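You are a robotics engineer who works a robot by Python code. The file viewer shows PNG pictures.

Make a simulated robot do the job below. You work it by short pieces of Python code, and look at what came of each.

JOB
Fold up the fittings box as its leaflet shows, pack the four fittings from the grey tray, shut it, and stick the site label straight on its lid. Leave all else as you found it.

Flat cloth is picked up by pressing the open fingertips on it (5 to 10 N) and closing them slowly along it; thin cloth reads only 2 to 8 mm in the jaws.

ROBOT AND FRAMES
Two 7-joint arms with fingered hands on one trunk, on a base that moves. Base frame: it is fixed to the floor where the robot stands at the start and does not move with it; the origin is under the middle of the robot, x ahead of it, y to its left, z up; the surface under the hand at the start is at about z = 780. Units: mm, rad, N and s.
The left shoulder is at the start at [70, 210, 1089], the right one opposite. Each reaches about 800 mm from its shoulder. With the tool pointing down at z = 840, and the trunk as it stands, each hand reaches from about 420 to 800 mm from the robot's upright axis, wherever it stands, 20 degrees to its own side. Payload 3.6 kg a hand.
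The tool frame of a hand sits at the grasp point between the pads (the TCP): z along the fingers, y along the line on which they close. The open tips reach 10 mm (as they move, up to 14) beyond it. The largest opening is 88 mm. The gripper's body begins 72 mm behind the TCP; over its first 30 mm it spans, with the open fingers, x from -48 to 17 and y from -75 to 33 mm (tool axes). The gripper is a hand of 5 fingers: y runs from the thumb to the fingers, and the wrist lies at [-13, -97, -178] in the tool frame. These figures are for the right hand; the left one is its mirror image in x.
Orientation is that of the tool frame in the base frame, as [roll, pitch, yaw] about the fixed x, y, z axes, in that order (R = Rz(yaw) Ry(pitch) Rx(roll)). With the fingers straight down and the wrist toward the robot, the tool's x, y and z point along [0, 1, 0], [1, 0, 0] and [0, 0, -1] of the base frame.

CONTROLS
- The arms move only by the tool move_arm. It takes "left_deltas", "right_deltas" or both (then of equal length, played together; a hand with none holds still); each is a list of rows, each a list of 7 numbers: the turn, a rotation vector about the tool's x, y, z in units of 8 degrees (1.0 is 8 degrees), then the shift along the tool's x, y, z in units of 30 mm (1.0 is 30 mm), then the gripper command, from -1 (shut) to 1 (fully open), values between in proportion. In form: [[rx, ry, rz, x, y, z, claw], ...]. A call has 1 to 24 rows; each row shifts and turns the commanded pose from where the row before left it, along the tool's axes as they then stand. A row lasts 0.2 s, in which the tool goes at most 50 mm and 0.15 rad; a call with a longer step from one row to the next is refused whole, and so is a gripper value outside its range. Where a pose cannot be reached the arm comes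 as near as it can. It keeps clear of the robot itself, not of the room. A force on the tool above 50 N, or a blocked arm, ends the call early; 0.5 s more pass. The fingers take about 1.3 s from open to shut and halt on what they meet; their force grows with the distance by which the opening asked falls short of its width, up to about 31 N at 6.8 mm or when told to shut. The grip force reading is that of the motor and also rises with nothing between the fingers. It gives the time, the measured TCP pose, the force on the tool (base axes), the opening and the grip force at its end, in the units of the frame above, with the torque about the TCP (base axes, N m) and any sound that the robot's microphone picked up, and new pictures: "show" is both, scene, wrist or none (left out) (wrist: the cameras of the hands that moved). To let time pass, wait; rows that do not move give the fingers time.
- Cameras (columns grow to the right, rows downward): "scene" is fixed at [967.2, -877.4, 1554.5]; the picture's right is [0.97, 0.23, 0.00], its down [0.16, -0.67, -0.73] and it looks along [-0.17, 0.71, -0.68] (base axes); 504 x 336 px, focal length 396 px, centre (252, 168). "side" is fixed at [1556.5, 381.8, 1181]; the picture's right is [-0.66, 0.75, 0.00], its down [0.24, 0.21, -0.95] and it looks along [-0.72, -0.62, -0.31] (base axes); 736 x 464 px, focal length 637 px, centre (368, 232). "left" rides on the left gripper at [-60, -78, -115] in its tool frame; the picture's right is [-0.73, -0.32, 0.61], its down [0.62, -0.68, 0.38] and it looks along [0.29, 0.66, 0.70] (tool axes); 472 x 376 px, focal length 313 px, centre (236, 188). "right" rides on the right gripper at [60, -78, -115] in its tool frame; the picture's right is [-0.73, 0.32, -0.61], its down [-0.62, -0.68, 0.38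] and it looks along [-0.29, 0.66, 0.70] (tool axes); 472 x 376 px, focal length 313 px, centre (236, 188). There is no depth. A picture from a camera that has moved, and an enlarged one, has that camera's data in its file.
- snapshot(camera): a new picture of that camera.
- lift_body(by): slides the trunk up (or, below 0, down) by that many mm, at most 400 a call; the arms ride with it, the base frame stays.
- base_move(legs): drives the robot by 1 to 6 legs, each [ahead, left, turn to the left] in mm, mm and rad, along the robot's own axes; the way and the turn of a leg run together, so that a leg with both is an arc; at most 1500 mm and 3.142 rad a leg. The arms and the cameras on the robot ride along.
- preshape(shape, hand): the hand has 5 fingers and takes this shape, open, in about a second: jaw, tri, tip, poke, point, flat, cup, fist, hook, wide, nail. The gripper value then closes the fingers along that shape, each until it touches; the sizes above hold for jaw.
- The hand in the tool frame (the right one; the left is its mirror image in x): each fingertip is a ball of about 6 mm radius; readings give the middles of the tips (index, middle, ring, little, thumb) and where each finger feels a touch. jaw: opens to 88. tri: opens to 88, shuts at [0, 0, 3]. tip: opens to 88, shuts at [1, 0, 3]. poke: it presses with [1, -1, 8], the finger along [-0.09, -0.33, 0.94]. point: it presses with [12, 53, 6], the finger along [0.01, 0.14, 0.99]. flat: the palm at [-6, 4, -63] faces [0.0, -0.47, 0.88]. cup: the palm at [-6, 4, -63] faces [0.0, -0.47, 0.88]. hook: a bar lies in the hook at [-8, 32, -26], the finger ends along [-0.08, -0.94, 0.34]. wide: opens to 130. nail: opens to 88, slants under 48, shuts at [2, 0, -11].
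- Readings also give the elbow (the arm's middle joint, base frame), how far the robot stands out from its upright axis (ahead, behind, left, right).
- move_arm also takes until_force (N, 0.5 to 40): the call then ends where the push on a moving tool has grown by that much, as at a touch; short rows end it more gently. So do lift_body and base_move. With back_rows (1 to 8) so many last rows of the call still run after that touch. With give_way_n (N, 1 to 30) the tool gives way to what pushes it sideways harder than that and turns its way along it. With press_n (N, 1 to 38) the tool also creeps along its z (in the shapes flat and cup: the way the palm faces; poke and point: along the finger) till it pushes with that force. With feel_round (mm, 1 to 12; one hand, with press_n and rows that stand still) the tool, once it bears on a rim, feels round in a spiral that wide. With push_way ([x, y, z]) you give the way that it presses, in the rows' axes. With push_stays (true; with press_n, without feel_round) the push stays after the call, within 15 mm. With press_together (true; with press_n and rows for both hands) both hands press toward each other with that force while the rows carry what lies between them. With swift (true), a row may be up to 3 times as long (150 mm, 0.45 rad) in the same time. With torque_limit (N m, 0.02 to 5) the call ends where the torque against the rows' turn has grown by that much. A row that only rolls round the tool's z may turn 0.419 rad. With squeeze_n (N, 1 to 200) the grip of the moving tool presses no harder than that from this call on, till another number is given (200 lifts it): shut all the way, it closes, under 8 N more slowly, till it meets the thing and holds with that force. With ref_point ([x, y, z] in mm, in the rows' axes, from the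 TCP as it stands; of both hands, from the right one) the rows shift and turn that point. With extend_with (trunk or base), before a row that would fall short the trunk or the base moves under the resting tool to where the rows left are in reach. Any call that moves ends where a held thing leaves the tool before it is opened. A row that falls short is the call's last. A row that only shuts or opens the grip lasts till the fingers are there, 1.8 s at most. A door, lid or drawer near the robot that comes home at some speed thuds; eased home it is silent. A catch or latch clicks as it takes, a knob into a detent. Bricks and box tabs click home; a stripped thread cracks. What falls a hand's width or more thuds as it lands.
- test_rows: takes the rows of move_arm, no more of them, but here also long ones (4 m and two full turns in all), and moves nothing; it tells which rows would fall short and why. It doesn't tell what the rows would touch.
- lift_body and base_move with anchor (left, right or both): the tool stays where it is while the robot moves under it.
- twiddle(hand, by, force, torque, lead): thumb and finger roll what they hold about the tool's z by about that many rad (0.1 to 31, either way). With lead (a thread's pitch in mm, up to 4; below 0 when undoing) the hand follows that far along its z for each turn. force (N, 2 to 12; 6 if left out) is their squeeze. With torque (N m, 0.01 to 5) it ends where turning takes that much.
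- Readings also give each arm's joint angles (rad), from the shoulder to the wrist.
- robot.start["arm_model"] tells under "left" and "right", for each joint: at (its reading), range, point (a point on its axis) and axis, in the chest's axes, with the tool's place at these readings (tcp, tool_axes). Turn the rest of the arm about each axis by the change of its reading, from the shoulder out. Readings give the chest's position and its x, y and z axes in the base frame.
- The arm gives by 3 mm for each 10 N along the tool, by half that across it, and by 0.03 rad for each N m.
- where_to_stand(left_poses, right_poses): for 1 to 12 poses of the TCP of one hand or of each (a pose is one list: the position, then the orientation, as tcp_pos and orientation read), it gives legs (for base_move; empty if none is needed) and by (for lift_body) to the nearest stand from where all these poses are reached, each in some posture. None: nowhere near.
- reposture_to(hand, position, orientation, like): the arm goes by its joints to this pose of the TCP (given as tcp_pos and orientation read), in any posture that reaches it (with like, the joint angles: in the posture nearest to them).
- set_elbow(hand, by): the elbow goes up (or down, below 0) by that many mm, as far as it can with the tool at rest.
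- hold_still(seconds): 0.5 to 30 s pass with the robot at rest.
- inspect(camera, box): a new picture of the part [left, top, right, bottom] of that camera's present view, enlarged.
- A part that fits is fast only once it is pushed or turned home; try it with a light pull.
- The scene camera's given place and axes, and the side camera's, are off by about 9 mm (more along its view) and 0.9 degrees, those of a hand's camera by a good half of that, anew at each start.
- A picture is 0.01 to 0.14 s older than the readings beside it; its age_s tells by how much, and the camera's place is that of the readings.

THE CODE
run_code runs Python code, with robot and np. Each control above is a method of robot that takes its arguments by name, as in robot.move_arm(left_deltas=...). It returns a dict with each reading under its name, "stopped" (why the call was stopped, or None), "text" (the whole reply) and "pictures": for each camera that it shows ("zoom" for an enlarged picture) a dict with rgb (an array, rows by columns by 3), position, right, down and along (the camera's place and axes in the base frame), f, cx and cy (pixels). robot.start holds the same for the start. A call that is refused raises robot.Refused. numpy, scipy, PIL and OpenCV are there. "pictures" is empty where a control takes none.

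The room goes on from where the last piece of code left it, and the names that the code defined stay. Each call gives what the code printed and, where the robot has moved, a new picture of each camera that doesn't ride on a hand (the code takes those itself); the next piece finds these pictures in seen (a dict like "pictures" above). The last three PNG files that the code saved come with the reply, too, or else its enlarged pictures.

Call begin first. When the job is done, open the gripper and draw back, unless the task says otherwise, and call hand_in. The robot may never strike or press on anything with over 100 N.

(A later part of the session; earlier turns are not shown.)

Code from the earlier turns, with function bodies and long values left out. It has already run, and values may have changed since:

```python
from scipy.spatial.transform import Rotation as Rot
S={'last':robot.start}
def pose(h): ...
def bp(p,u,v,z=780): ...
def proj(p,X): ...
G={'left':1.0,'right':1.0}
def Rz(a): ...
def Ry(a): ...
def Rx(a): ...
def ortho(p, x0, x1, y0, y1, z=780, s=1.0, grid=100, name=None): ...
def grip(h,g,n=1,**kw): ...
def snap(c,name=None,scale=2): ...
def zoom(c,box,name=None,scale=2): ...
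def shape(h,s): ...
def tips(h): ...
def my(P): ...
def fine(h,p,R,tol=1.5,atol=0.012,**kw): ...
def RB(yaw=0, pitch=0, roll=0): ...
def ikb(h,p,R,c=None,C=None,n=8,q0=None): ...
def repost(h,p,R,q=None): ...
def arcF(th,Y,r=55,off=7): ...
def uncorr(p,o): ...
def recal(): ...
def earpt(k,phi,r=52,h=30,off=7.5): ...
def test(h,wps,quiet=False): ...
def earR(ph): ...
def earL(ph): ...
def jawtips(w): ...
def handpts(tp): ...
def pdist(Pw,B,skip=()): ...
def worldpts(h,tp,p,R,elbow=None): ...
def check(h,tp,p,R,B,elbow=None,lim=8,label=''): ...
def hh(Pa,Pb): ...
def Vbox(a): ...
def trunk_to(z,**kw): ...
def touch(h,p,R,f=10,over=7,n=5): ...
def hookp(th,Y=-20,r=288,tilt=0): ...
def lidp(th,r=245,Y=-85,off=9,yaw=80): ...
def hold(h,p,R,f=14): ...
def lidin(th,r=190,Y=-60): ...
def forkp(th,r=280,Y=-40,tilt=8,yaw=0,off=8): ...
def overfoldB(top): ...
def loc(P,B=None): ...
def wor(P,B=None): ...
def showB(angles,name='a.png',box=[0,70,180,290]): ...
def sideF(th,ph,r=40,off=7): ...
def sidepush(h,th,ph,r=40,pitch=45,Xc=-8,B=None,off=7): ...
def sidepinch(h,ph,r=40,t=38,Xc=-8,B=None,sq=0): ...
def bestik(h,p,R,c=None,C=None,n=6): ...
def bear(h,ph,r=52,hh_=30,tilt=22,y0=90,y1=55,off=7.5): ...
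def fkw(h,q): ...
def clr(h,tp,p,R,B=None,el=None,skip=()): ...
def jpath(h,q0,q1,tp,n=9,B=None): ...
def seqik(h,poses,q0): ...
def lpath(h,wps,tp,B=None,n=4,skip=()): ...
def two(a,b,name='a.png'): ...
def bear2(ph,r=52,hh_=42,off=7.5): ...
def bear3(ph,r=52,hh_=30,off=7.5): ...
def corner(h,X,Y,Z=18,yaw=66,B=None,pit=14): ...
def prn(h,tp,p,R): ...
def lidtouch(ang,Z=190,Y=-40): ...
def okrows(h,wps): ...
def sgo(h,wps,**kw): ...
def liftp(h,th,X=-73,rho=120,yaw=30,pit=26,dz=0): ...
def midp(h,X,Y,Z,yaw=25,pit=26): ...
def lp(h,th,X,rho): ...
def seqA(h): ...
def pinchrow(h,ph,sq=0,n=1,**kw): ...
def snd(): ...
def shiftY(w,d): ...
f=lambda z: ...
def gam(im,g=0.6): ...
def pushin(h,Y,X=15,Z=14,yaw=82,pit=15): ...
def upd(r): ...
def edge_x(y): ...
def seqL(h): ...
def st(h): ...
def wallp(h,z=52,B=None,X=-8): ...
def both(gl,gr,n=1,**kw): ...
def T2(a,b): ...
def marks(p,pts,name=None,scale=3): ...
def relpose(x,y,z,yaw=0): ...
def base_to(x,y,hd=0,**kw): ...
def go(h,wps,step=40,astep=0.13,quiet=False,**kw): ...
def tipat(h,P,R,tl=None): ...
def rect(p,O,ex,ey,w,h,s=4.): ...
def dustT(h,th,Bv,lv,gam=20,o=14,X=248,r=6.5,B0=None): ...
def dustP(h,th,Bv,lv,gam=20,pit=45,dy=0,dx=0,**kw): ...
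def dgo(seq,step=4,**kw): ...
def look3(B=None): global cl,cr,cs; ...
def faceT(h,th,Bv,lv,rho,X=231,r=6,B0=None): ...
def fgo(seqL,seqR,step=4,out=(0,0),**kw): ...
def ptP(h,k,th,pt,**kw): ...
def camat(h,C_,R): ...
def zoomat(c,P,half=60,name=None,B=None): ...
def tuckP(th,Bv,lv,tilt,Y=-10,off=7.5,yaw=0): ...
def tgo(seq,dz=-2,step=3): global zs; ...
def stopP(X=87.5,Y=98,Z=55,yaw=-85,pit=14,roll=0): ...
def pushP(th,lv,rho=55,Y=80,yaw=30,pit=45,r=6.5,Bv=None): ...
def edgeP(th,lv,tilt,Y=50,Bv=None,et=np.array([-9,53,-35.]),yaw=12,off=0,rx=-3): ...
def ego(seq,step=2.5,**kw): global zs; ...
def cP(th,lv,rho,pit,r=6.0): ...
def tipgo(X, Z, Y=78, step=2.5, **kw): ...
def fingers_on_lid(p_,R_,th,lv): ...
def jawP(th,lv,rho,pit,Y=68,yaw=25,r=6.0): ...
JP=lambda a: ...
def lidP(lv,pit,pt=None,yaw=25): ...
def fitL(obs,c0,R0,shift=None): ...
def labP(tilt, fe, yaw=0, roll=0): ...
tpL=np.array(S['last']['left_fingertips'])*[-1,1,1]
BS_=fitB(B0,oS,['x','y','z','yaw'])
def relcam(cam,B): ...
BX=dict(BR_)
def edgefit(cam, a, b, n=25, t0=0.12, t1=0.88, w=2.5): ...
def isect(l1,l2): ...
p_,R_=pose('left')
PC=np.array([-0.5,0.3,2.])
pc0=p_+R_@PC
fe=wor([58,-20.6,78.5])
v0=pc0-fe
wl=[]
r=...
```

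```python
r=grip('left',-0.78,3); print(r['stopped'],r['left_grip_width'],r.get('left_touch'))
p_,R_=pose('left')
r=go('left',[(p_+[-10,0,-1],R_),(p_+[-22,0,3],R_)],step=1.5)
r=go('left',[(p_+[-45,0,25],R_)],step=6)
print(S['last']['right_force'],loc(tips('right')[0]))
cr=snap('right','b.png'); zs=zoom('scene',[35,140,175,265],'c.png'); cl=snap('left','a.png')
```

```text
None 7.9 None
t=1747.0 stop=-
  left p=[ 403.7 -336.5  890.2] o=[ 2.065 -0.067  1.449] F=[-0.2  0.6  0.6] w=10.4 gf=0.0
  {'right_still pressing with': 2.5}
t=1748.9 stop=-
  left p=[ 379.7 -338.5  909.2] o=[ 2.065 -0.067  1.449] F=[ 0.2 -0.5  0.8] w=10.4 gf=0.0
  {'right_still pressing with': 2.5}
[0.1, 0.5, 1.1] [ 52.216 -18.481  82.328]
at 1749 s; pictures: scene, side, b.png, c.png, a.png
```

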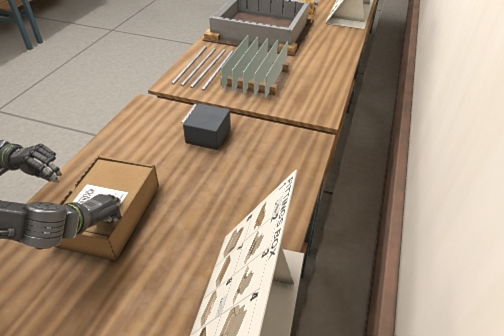

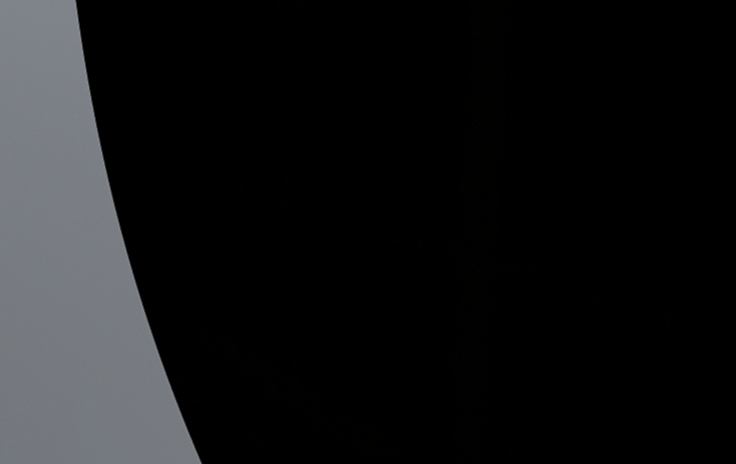

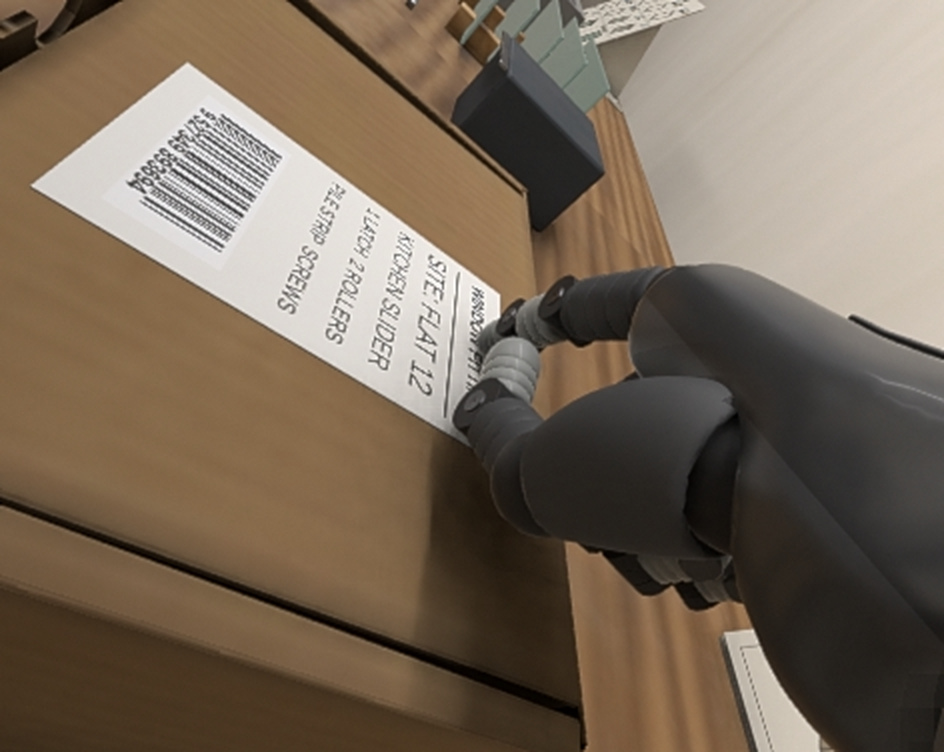

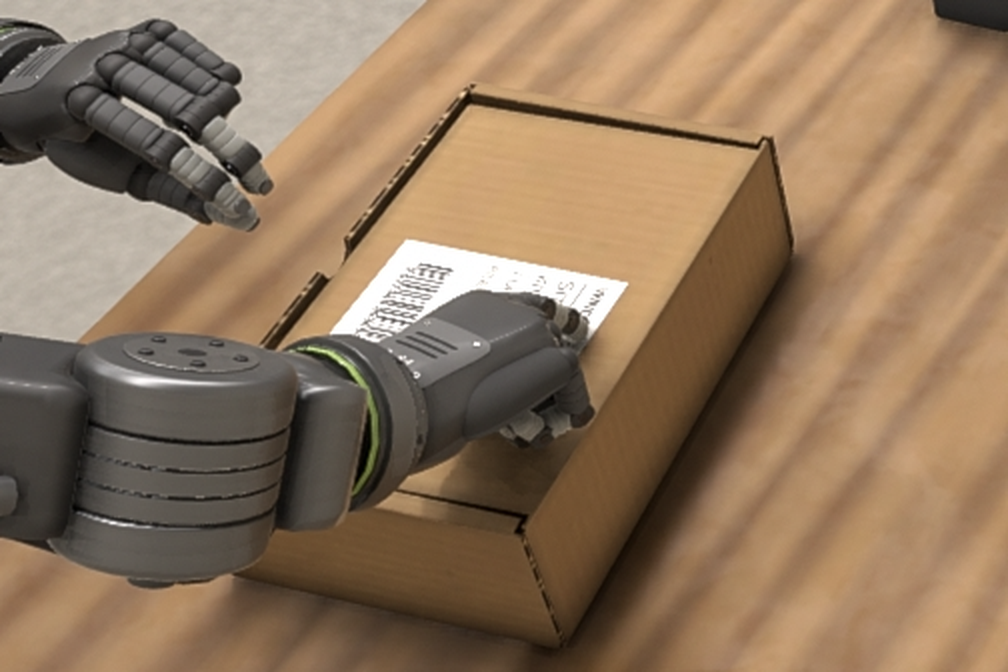

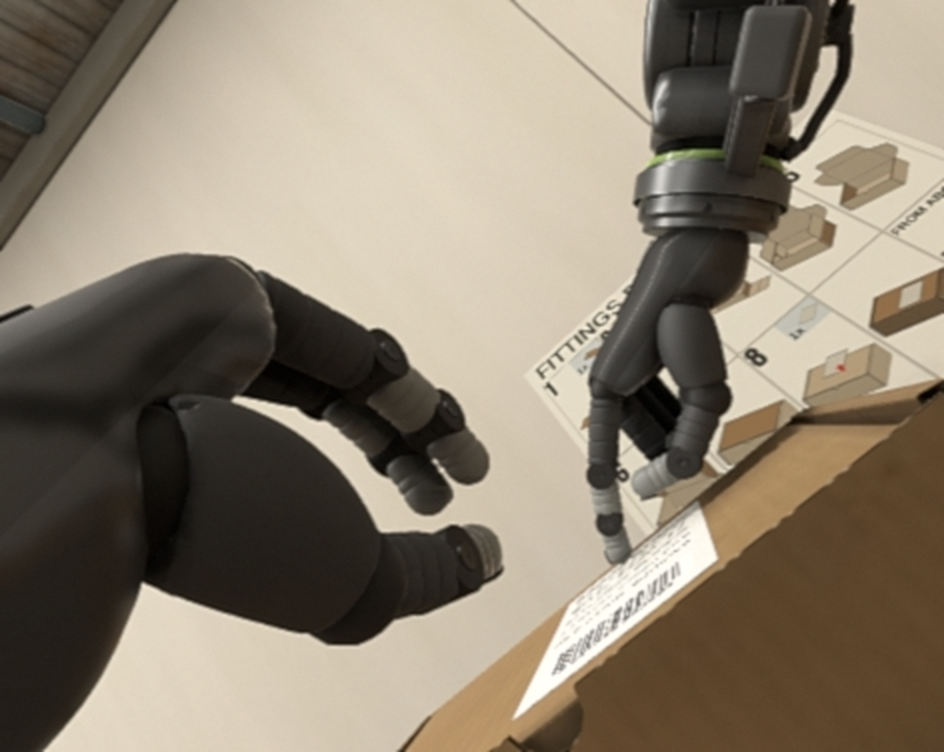

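```python
p_,R_=pose('right')
r=go('right',[(p_+[0,0,25],R_)],step=5)
r=sgo('left',[(wor([-170,90,190]),RB(-20,50))],step=20)
r=sgo('right',[(wor([50,-130,215]),RB(70,-14))],step=20)
cr=snap('right','b.png'); zs=zoom('scene',[35,140,175,265],'c.png')
im=ortho(cr,370,590,-460,-180,z=BX['z']+78.5,s=3.5,grid=1000,name='a.png')
```

```text
t=1751.0 stop=-
  right p=[ 529.5 -390.6  877.9] o=[ 2.897 -0.004  2.931] F=[-0.1  0.2  0.2] w=0.0 gf=0.1
t=1753.1 stop=-
  left p=[ 307.8 -225.4  974.1] o=[2.266 0.001 1.215] F=[-1.   0.9  0.2] w=10.4 gf=0.1
t=1755.1 stop=-
  right p=[ 526.3 -447.4  998.7] o=[-2.898  0.001  2.794] F=[0.9 0.1 1.1] w=0.0 gf=0.0
at 1755 s; pictures: scene, side, b.png, c.png, a.png
```

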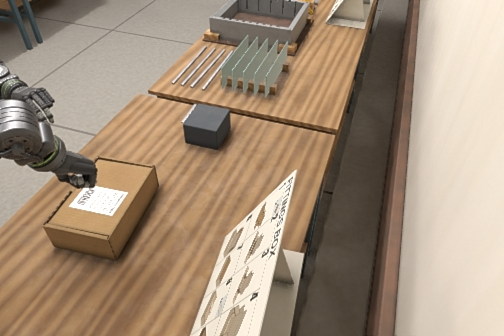

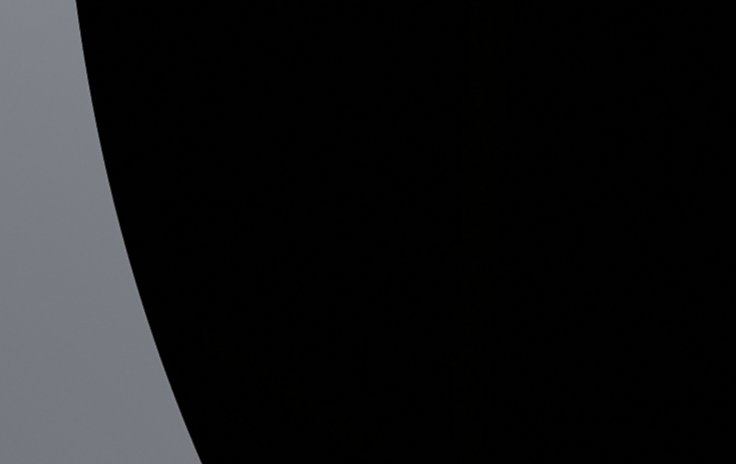

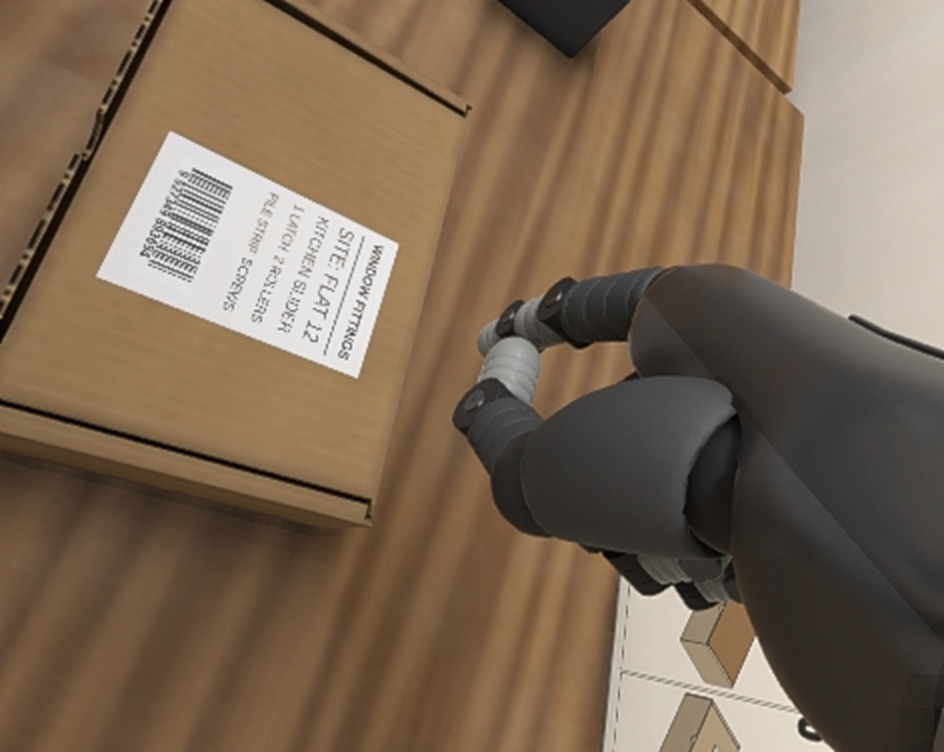

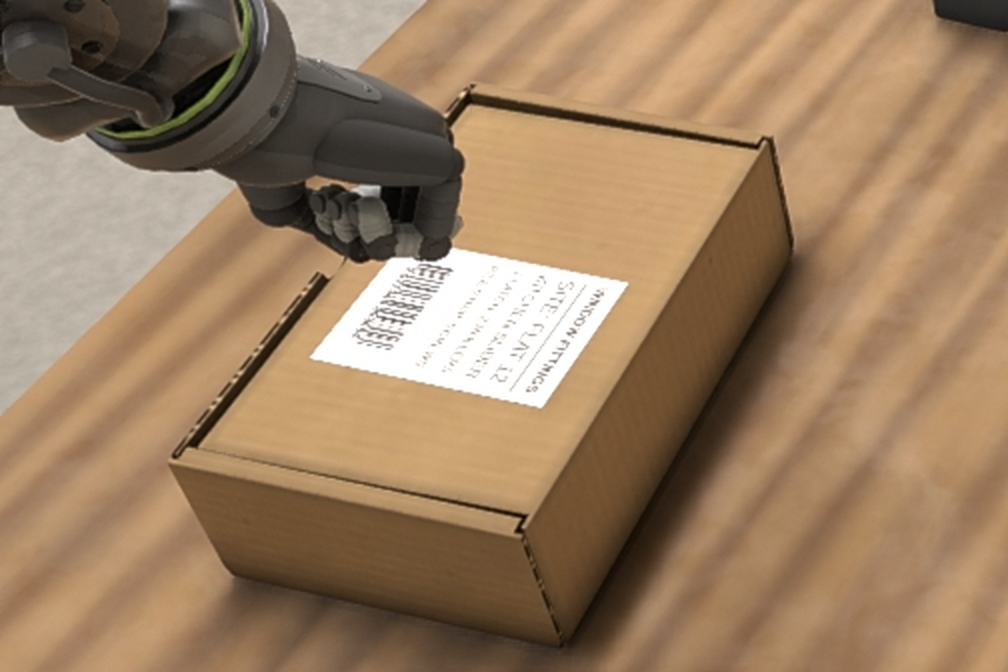

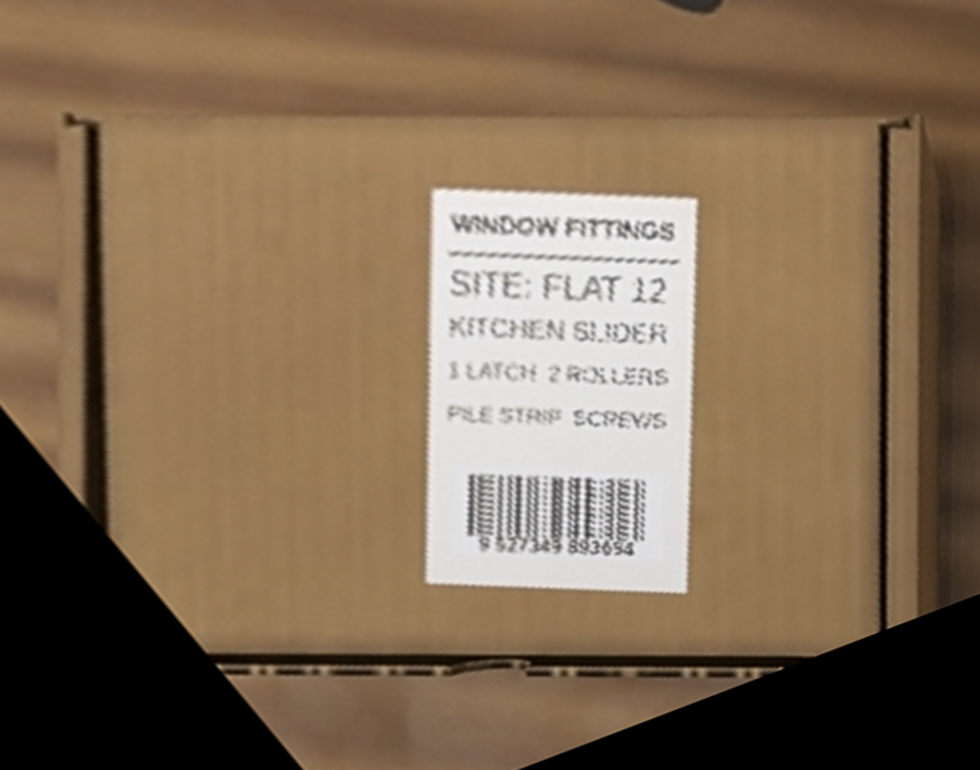

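```python
def labmeas(cam,B,z=78.0):
    rr=relcam(cam,B)
    def px(P): u,v=proj(rr,np.array(P,float)); return np.array([u,v])*2
    return rr,px
ss=relcam(zs,BS_)
def labscene(z_,guess):
    ss=relcam(z_,BS_); NRp,FRp,FLp=guess
    eR=edgefit(z_,NRp,FRp,w=3.5); eF=edgefit(z_,FRp,FLp,w=3.5)
    Q=[bp(ss,*((eR[0]+t*eR[1])/2),78.2) for t in (-80,80)]; d1=Q[1]-Q[0]
    Q2=[bp(ss,*((eF[0]+t*eF[1])/2),78.2) for t in (-50,50)]; d2=Q2[1]-Q2[0]
    return np.degrees(np.arctan(d1[1]/d1[0])).round(2),np.degrees(np.arctan(-d2[0]/d2[1])).round(2),bp(ss,*(isect(eR,eF)/2),78.2).round(1)
print(labscene(zs,[(310,358),(542,408),(628,282)]))
r=sgo('right',[(wor([0,-60,170]),RB(35,0))],step=20)
shape('right','tip'); grip('right',0.8,3); print(S['last']['right_fingertips'])
R0t=RB(35,0); pc=wor([1,-20,0])
r=sgo('right',[(pc+[0,0,102],R0t)],step=12); fine('right',pc+[0,0,102],R0t)
print([loc(t).round(1) for t in tips('right')[[0,4]]])
```

```text
(np.float64(-0.78), np.float64(-2.09), array([ 56. , -60.3,  78.2]))
t=1757.5 stop=-
  right p=[ 478.  -377.1  954.2] o=[-3.142  0.003  2.18 ] F=[ 0.5 -0.1  0.5] w=0.0 gf=0.1
[[-0.3, 44.9, 2.9], [-7.8, -3.1, -40.0], [-21.1, -6.3, -47.3], [-31.1, -6.6, -52.1], [-0.3, -45.8, 2.4]]
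t=1761.2 stop=-
  right p=[ 476.1 -340.2  887.3] o=[-3.142  0.003  2.18 ] F=[ 0.3 -1.  -0.5] w=79.3 gf=0.0
[array([36.4,  7.1, 99.5]), array([-37.6, -45.5, 100. ])]
at 1762 s; pictures: scene, side
```

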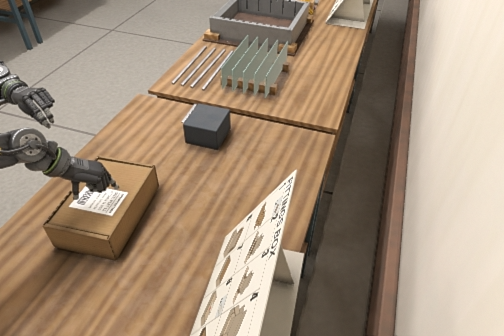

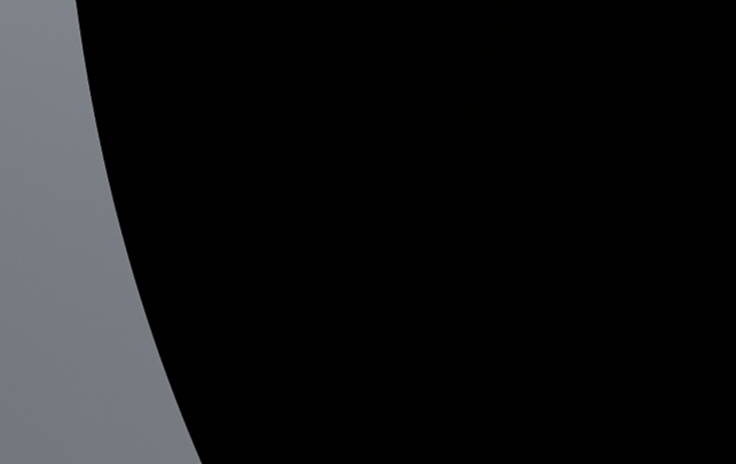

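```python
R0t=RB(35,0)@Rx(0)
R0t=Ry(-1.0)@R0t   # thumb a little lower, as the lid's front is
r=go('right',[(pc+[0,0,90],R0t)],step=3,quiet=True)
r=go('right',[(pc+[0,0,78],R0t)],step=1,until_force=1.5)
r=grip('right',0.8,4,press_n=2); print(r['right_mean force'],r.get('right_touch'),[loc(t).round(1) for t in tips('right')[[0,4]]])
za=zoom('scene',[35,140,175,265])
p_,R_=pose('right')
r=go('right',[(p_,Rz(2.1)@R_,None,4),(p_,Rz(2.1)@R_,None,2)],press_n=2)
print(r.get('right_touch'),r['right_moment'],np.degrees(Rot.from_matrix(pose('right')[1]@R_.T).as_rotvec()))
p_,R_=pose('right')
r=go('right',[(p_+[0,0,20],R_)],step=4,quiet=True)
r=sgo('right',[(wor([50,-130,215]),RB(70,-14))],step=20)
cr=snap('right','b.png'); zs=zoom('scene',[35,140,175,265],'c.png')
im=ortho(cr,370,590,-460,-180,z=BX['z']+78.5,s=3.5,grid=1000,name='a.png')
print(labscene(zs,[(310,358),(542,408),(628,282)]))
```

```text
t=1766.0 stop=stopped in row 9 (right hand): the force on the tool changed by as much as was asked; the commanded pose now l
  right p=[ 478.8 -337.8  867.5] o=[3.125 0.01  2.18 ] F=[-0.9 -0.8  1.9] w=78.7 gf=0.0 touch=[[0.8, 45.5, 8.4], None, None, None, None]
[-0.18, -0.49, 1.38] [[1.5, 45.8, 6.9], None, None, None, [0.7, -46.3, 8.9]] [array([40. ,  7.6, 80.2]), array([-35.2, -45.9,  79.7])]
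t=1769.2 stop=-
  right p=[ 479.5 -337.5  867.7] o=[3.121 0.011 2.215] F=[0.86 0.87 3.37] w=75.9 gf=0.1 touch=[[1.9, 44.8, 9.2], None, None, None, None]
[[1.9, 44.8, 9.2], None, None, None, None] [0.13, -0.15, -0.03] [ 0.088 -0.219  2.008]
t=1773.3 stop=-
  right p=[ 527.6 -447.7  999.6] o=[-2.896 -0.003  2.795] F=[ 0.3  0.5 -0.6] w=77.9 gf=0.1
(np.float64(-0.76), np.float64(-2.07), array([ 56. , -60.3,  78.2]))
at 1773 s; pictures: scene, side, b.png, c.png, a.png
```

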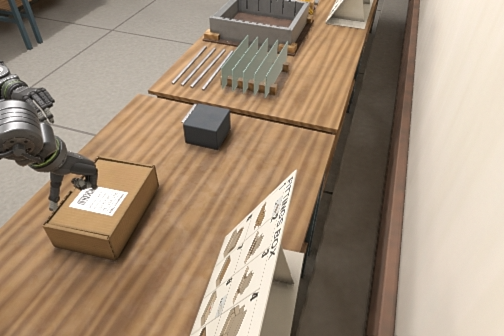

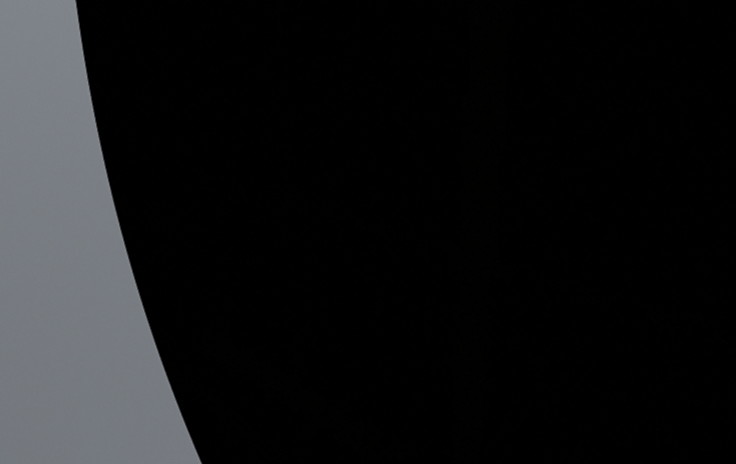

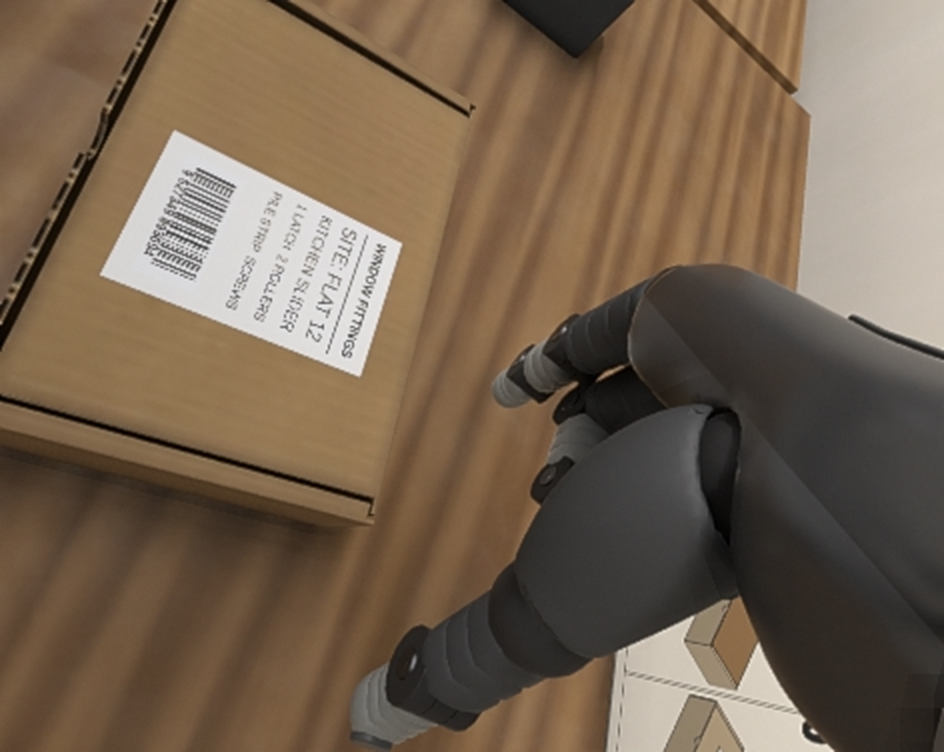

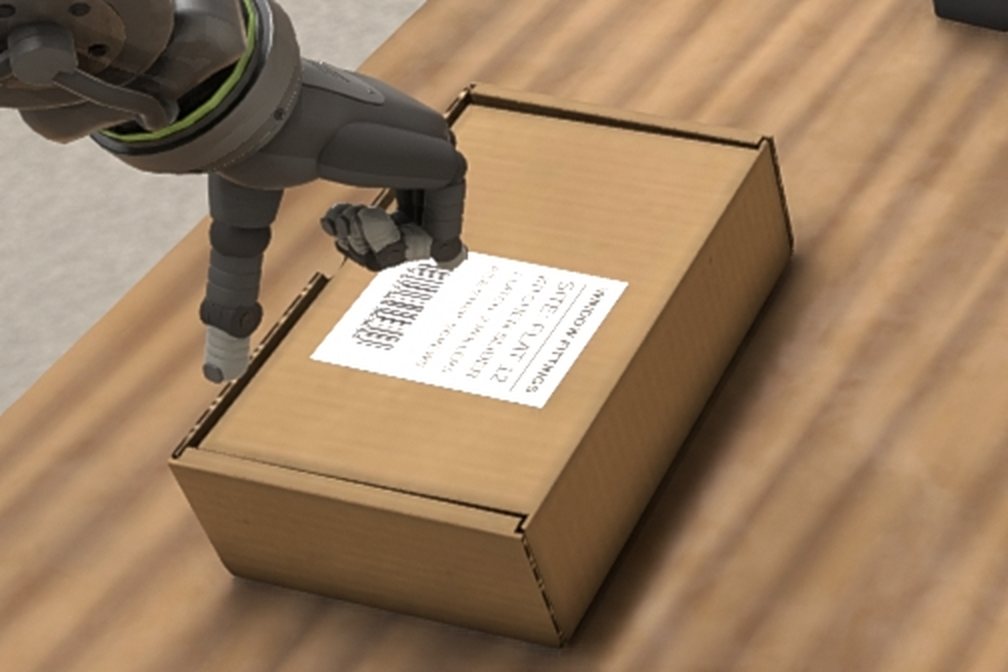

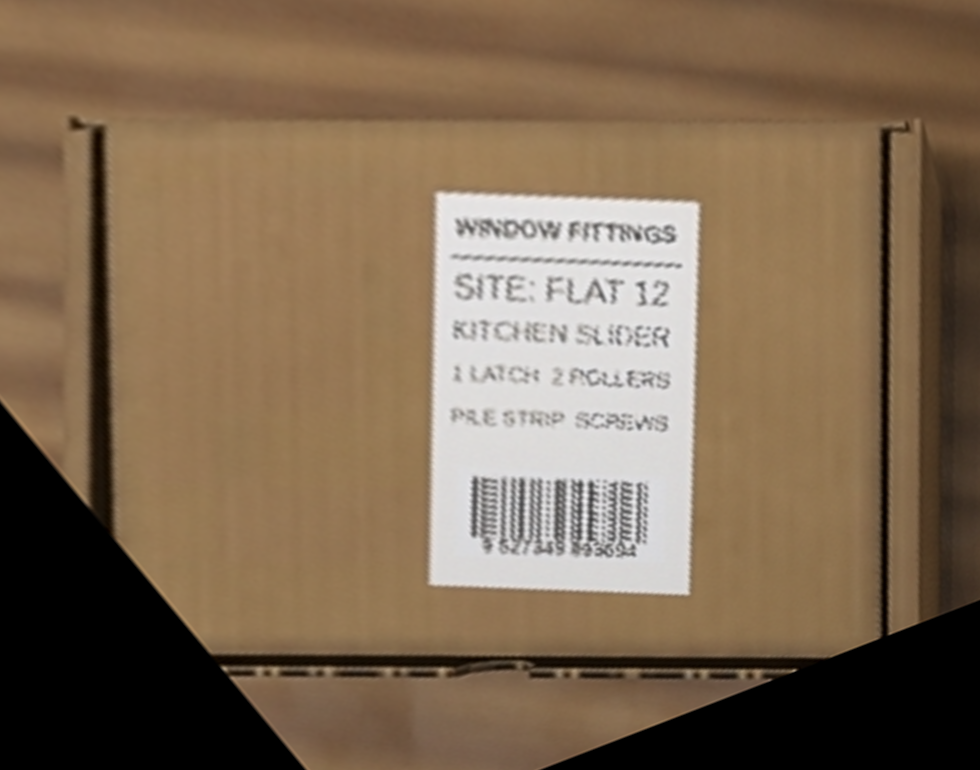

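```python
shape('right','point')
Rpr=RB(55,-3)
grid=[(X,Y) for i,X in enumerate((48,24,0,-24,-48)) for Y in ((-48,-20,8) if i%2==0 else (8,-20,-48))]
print(okrows('right',[tipat('right',wor([X,Y,86]),Rpr) for X,Y in grid])[0])
r=sgo('right',[tipat('right',wor([48,-48,110]),Rpr)],step=20)
for X,Y in grid:
    r=go('right',[tipat('right',wor([X,Y,89]),Rpr),tipat('right',wor([X,Y,83.5]),Rpr)],step=12,quiet=True)
    r=grip('right',G['right'],7,press_n=8)
    print((X,Y),loc(tips('right')[0]).round(1),r['right_mean force'],r['right_force'])
    p_,R_=pose('right'); r=go('right',[(p_+[0,0,11],R_)],step=6,quiet=True)
zs=zoom('scene',[35,140,175,265],'c.png')
```

```text
True
t=1776.6 stop=-
  right p=[ 503.9 -415.3  895.5] o=[-3.083  0.002  2.529] F=[-0.9  0.5 -0.5] w=0.0 gf=0.0
(48, -48) [ 47.1 -48.2  80.8] [-0.83, -1.54, 4.79] [-2.0, -2.3, 7.6]
(48, -20) [ 47.8 -19.5  81.1] [-1.42, -1.64, 5.83] [-1.7, -1.3, 6.9]
(48, 8) [48.3  6.6 81.5] [-0.71, -1.61, 5.87] [-1.5, -2.5, 8.5]
(24, 8) [24.2  9.  79.7] [-0.98, -1.72, 4.86] [-1.8, -2.5, 7.6]
(24, -20) [ 23.4 -20.2  79.9] [-1.26, -1.56, 5.08] [-3.2, -1.2, 7.6]
(24, -48) [ 24.8 -48.3  81.3] [-0.85, -1.44, 5.71] [-2.2, -2.2, 9.1]
(0, -48) [ -1.4 -49.1  78.7] [-1.19, -1.53, 5.27] [-1.7, -2.3, 8.5]
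(0, -20) [  0.9 -19.1  78.7] [-0.56, -1.41, 4.34] [-0.9, -2.8, 7.3]
(0, 8) [ 1.3  7.2 79.7] [-0.64, -1.57, 4.18] [-1.6, -2.0, 7.1]
(-24, 8) [-23.7   7.9  81.1] [-0.73, -1.67, 4.05] [-0.6, -1.4, 5.5]
(-24, -20) [-25.1 -19.6  79.2] [-0.71, -1.02, 3.96] [-1.9, -2.6, 8.0]
(-24, -48) [-26.  -47.   78.5] [-0.64, -1.16, 4.16] [-2.3, -2.5, 7.6]
(-48, -48) [-47.7 -45.7  77.1] [-0.47, -1.09, 4.17] [-1.3, -1.7, 8.6]
(-48, -20) [-47.5 -16.1  78. ] [-0.9, -1.17, 4.16] [-1.7, -2.2, 8.1]
(-48, 8) [-46.7   7.5  77.3] [-0.87, -1.31, 4.28] [-1.8, -1.4, 5.9]
at 1834 s; pictures: scene, side, c.png
```

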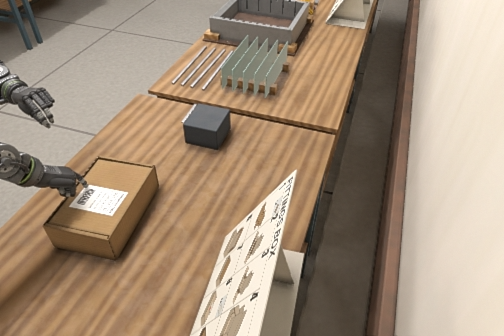

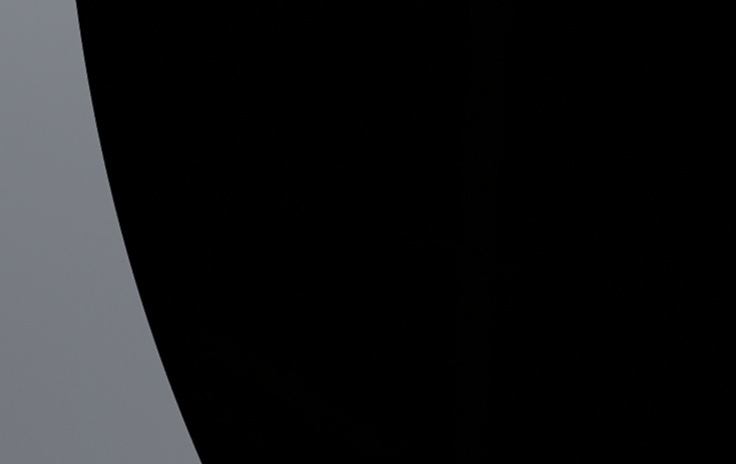

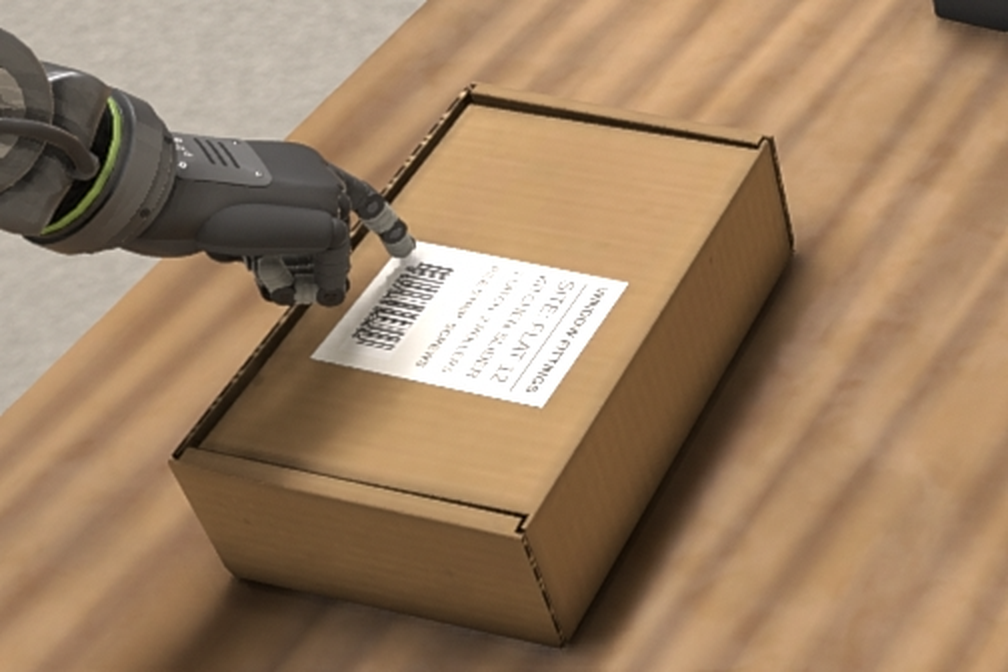

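```python
r=go('right',[tipat('right',wor([0,-20,90]),Rpr),tipat('right',wor([0,-20,82.5]),Rpr)],step=12,quiet=True)
r=grip('right',G['right'],12,press_n=14); print(r['right_mean force'],r['right_force'])
p_,R_=pose('right'); r=go('right',[(p_+[0,0,14],R_)],step=6,quiet=True)
shape('left','point')
Rhl=RB(-50,5)
wl=[tipat('left',wor([-20,80,150]),RB(-45,25)),tipat('left',wor([20,70,100]),Rhl),tipat('left',wor([20,70,84]),Rhl)]
print(okrows('left',wl))
def hands_gap():
    a=worldpts('left','point',*wl[-1]); b=worldpts('right','point',*tipat('right',wor([-45,-20,81]),Rpr))
    D=np.linalg.norm(a[:,None,:3]-b[None,:,:3],axis=2)-a[:,None,3]-b[None,:,3]; return D.min()
print(hands_gap())
```

```text
[-2.06, -3.27, 11.03] [-2.5, -2.6, 14.4]
(True, 'every row is in reach\nleft fingertips at the last pose, as now bent (base frame): [[498.0, -251.0, 869.0], [471.0, -187.0, 906.0], [479.0, -177.0, 911.0], [487.0, -171.0, 914.0], [476.0, -230.0, 888.0]]')
96.893904144228
at 1841 s; pictures: scene, side
```

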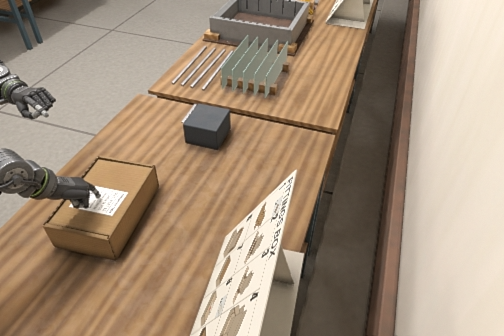

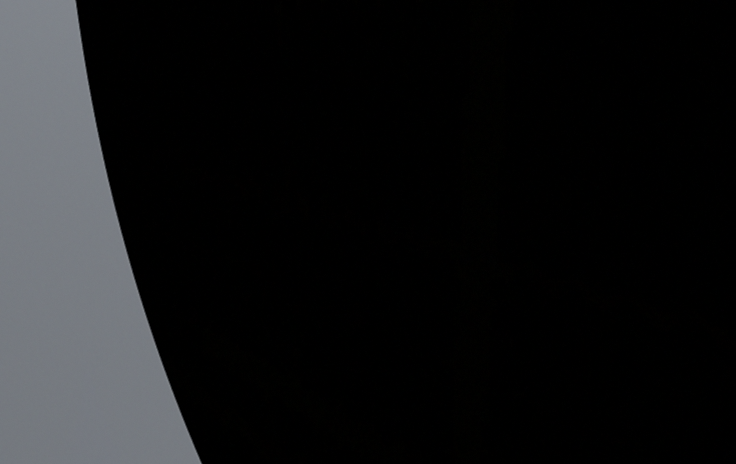

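```python
print(S['last']['text'][:1800])
p=snap('scene','s.png')
z=zoom('scene',[35,140,175,265],'z.png')
print(BX)
import inspect as _i
```

```text
t: 1841.2
left_tcp_pos: [307.6, -226.0, 974.8]
left_orientation: [2.267, 0.0, 1.218]
left_force: [0.2, 1.0, 0.0]
left_moment: [0.03, 0.02, 0.04]
left_grip_width: 0.0
left_gripper_force: 0.1
left_shape: point
left_fingertips: [[-12.1, 55.2, -1.0], [8.5, -7.1, -43.5], [20.8, -8.8, -48.4], [31.4, -7.9, -51.0], [-15.2, 27.7, -23.6]]
left_joint angles: [-0.681, 0.853, 0.049, 2.381, 2.262, 0.202, -1.59]
left_elbow: [-132.4, -10.5, 1049.9]
right_tcp_pos: [457.3, -388.2, 872.9]
right_orientation: [-3.085, -0.001, 2.536]
right_force: [-0.6, 0.8, -0.2]
right_moment: [-0.01, 0.02, -0.01]
right_grip_width: 0.1
right_gripper_force: 0.1
right_shape: point
right_fingertips: [[11.9, 53.7, -0.1], [-8.0, -5.7, -48.2], [-20.7, -9.3, -53.0], [-31.3, -7.9, -56.1], [15.0, 25.6, -22.6]]
right_joint angles: [1.218, 0.225, -1.581, 1.269, 1.182, -0.799, 0.145]
right_elbow: [252.5, -702.1, 1120.3]
trunk travel left (down, up): [-760.0, 180.0]
robot x, y, heading: [-102.3, -452.3, -0.006]
stands out: [614.0, 267.0, 522.0, 314.0]
chest position: [-98.5, -449.9, 1223.8]
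chest axes: [[1.0, -0.0034, -0.002], [0.0034, 1.0, -0.0011], [0.002, 0.0011, 1.0]]
{'x': 477.1, 'y': -318.0, 'z': 784.1, 'yaw': -0.0, 'pitch': 0, 'roll': 0, 'F': 89, 'eFR': 89, 'eFL': 88, 'B': 89, 'lid': 91.5, 'eBR': 89, 'eBL': 88, 'SL': 89.5, 'sL': 90.5, 'IL': 90, 'SR': 89.5, 'sR': 90.5, 'IR': 90, 'dL': 91, 'dR': 92, 'tuck': 88}
at 1841 s; pictures: s.png, z.png
```

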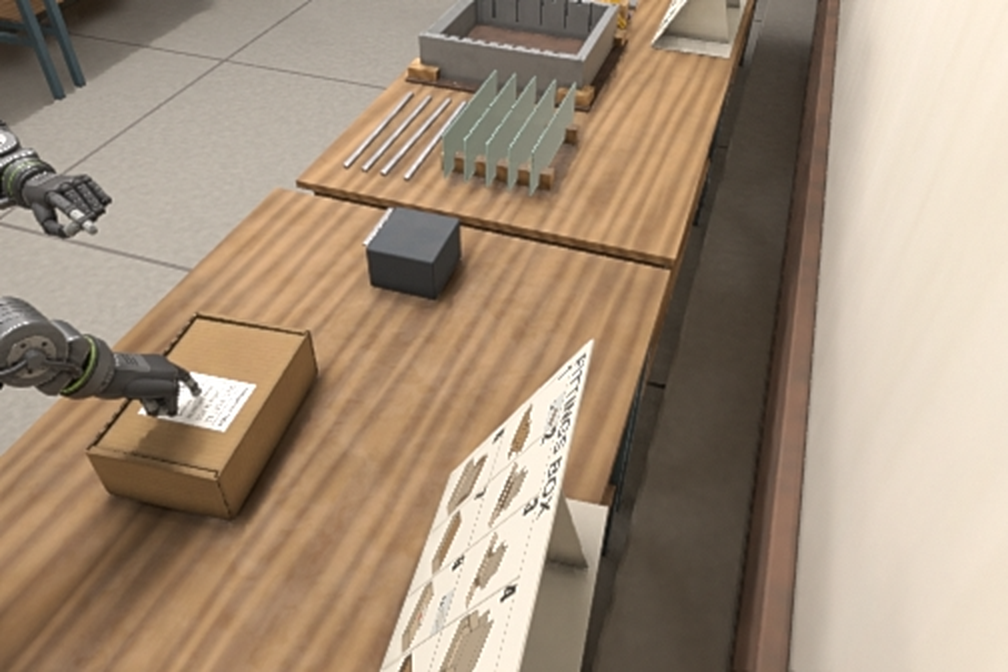

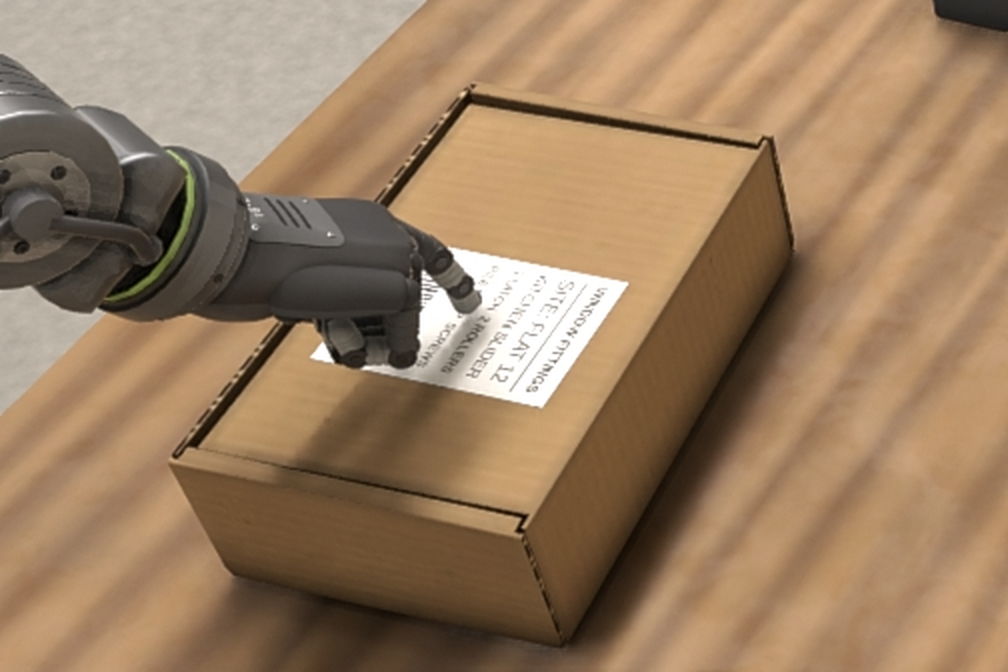

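```python
for w in wl: print(w[0].round(1), loc(w[0]).round(1))
print(okrows('left',wl))
print(loc(tips('right')[0]).round(1))
```

```text
[ 431.1 -195.6  911.8] [-46.  122.4 127.7]
[ 471.9 -199.9  879.7] [ -5.2 118.1  95.6]
[ 471.9 -199.9  863.7] [ -5.2 118.1  79.6]
(True, 'every row is in reach\nleft fingertips at the last pose, as now bent (base frame): [[498.0, -251.0, 869.0], [471.0, -187.0, 906.0], [479.0, -177.0, 911.0], [487.0, -171.0, 914.0], [476.0, -230.0, 888.0]]')
[  0.9 -19.3  85.9]
at 1841 s; pictures: scene, side
```

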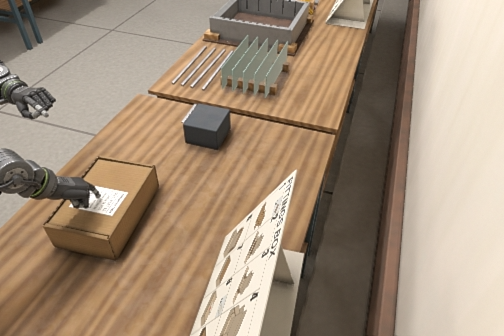

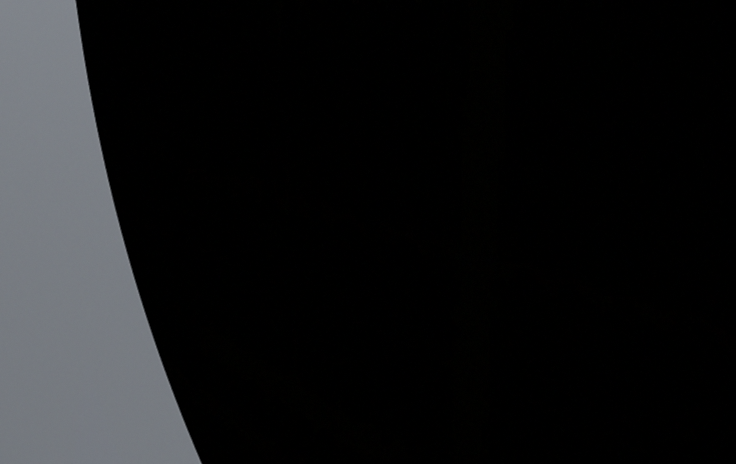

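```python
sgo('left',wl[:2],step=25)
go('left',[(wl[2][0]-[0,0,9],wl[2][1])],step=2,until_force=3)
p1,R1=pose('left'); go('left',[(p1,R1,None,5)],press_n=8,push_stays=True)
print(loc(tips('left')[0]).round(1))
sgo('right',[tipat('right',wor([-45,-20,90]),Rpr)],step=20)
z=zoom('scene',[35,140,175,265],'z.png')
print(labscene(z,[(310,358),(542,408),(628,282)]))
```

```text
t=1843.7 stop=-
  left p=[ 468.9 -199.1  876.8] o=[3.054 0.002 0.702] F=[-0.3  0.1  0.4] w=0.0 gf=0.1
t=1847.1 stop=stopped in row 12 (left hand): the force on the tool changed by as much as was asked; the commanded pose now l
  left p=[ 475.  -202.1  857.9] o=[3.047 0.005 0.693] F=[-0.4  0.2  0.4] w=80.4 gf=0.1 touch=[[-12.2, 51.9, 3.6], None, None, None, None]
t=1848.4 stop=-
  left p=[ 474.2 -201.7  856.7] o=[3.044 0.004 0.693] F=[-0.91  0.83  4.78] w=0.1 gf=0.0 touch=[[-12.1, 55.5, 4.0], None, None, None, None]
  {'left_still pressing with': 8}
[21.5 67.8 77.5]
t=1849.7 stop=-
  right p=[ 410.6 -388.4  875.7] o=[-3.087  0.003  2.536] F=[ 0.7 -0.2  0.5] w=0.1 gf=0.1
  {'left_still pressing with': 8}
(np.float64(-0.83), np.float64(-2.04), array([ 56.2, -60.2,  78.2]))
at 1850 s; pictures: scene, side, z.png
```

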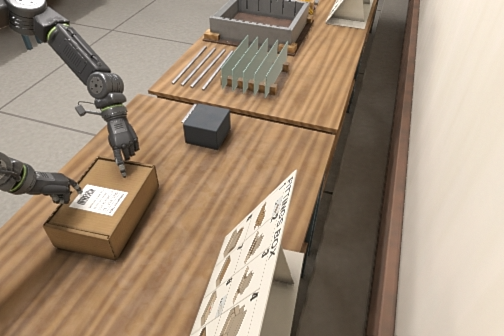

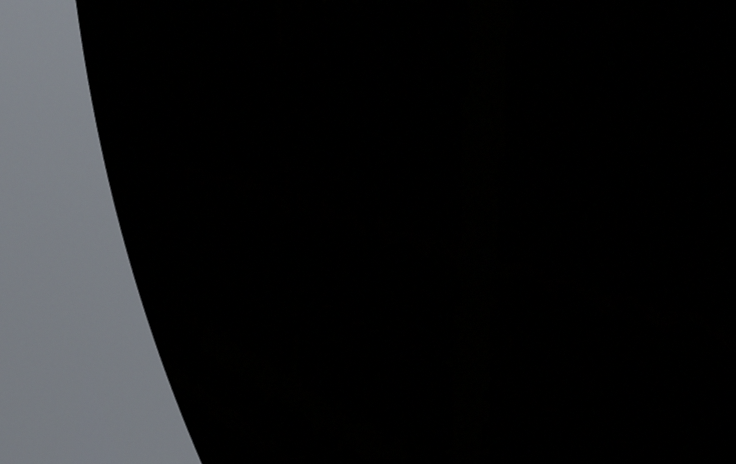

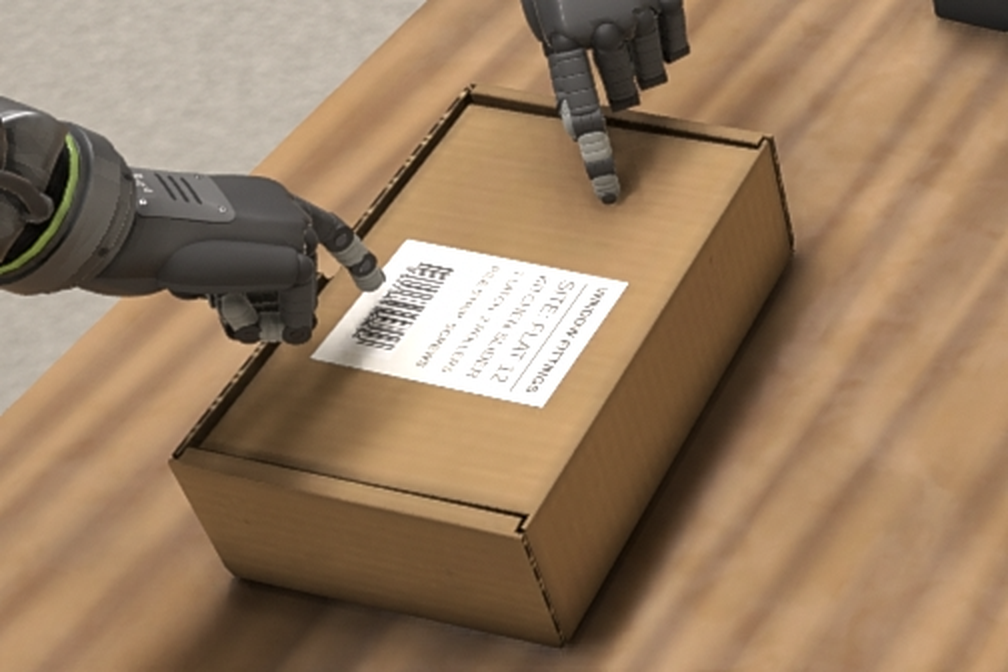

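```python
p,R=tipat('right',wor([-45,-20,73]),Rpr)
go('right',[(p,R)],step=2,until_force=1.5)
p1,R1=pose('right'); go('right',[(p1,R1,None,4)],press_n=2)
t0=loc(tips('right')[0]); print(t0.round(1))
p1,R1=pose('right')
r=go('right',[(p1+[0,-7,0],R1),(p1+[0,-7,0],R1,None,3)],step=1.5,press_n=2)
t1=loc(tips('right')[0]); print(t1.round(1))
z=zoom('scene',[35,140,175,265],'z.png')
print(labscene(z,[(310,358),(542,408),(628,282)]))
```

```text
t=1852.1 stop=stopped in row 8 (right hand): the force on the tool changed by as much as was asked; the commanded pose now l
  right p=[ 411.2 -387.2  865.4] o=[-3.091 -0.005  2.529] F=[0.1 1.  1.7] w=0.1 gf=0.0 touch=[[10.9, 53.8, 4.9], None, None, None, None]
  {'left_still pressing with': 8}
t=1853.1 stop=-
  right p=[ 411.3 -387.3  865.4] o=[-3.091 -0.005  2.529] F=[-0.42  0.15  1.6 ] w=0.1 gf=0.0 touch=[[10.8, 54.0, 4.4], None, None, None, None]
  {'left_still pressing with': 8}
[-44.8 -20.2  79.3]
t=1855.3 stop=-
  right p=[ 412.  -393.7  863.8] o=[-3.092 -0.005  2.532] F=[-0.32  0.56  2.51] w=0.1 gf=0.0 touch=[[10.9, 53.8, 5.4], None, None, None, None]
  {'left_still pressing with': 8}
[-43.9 -25.7  76. ]
(np.float64(-0.73), np.float64(-1.96), array([ 56.2, -60.1,  78.2]))
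at 1855 s; pictures: scene, side, z.png
```

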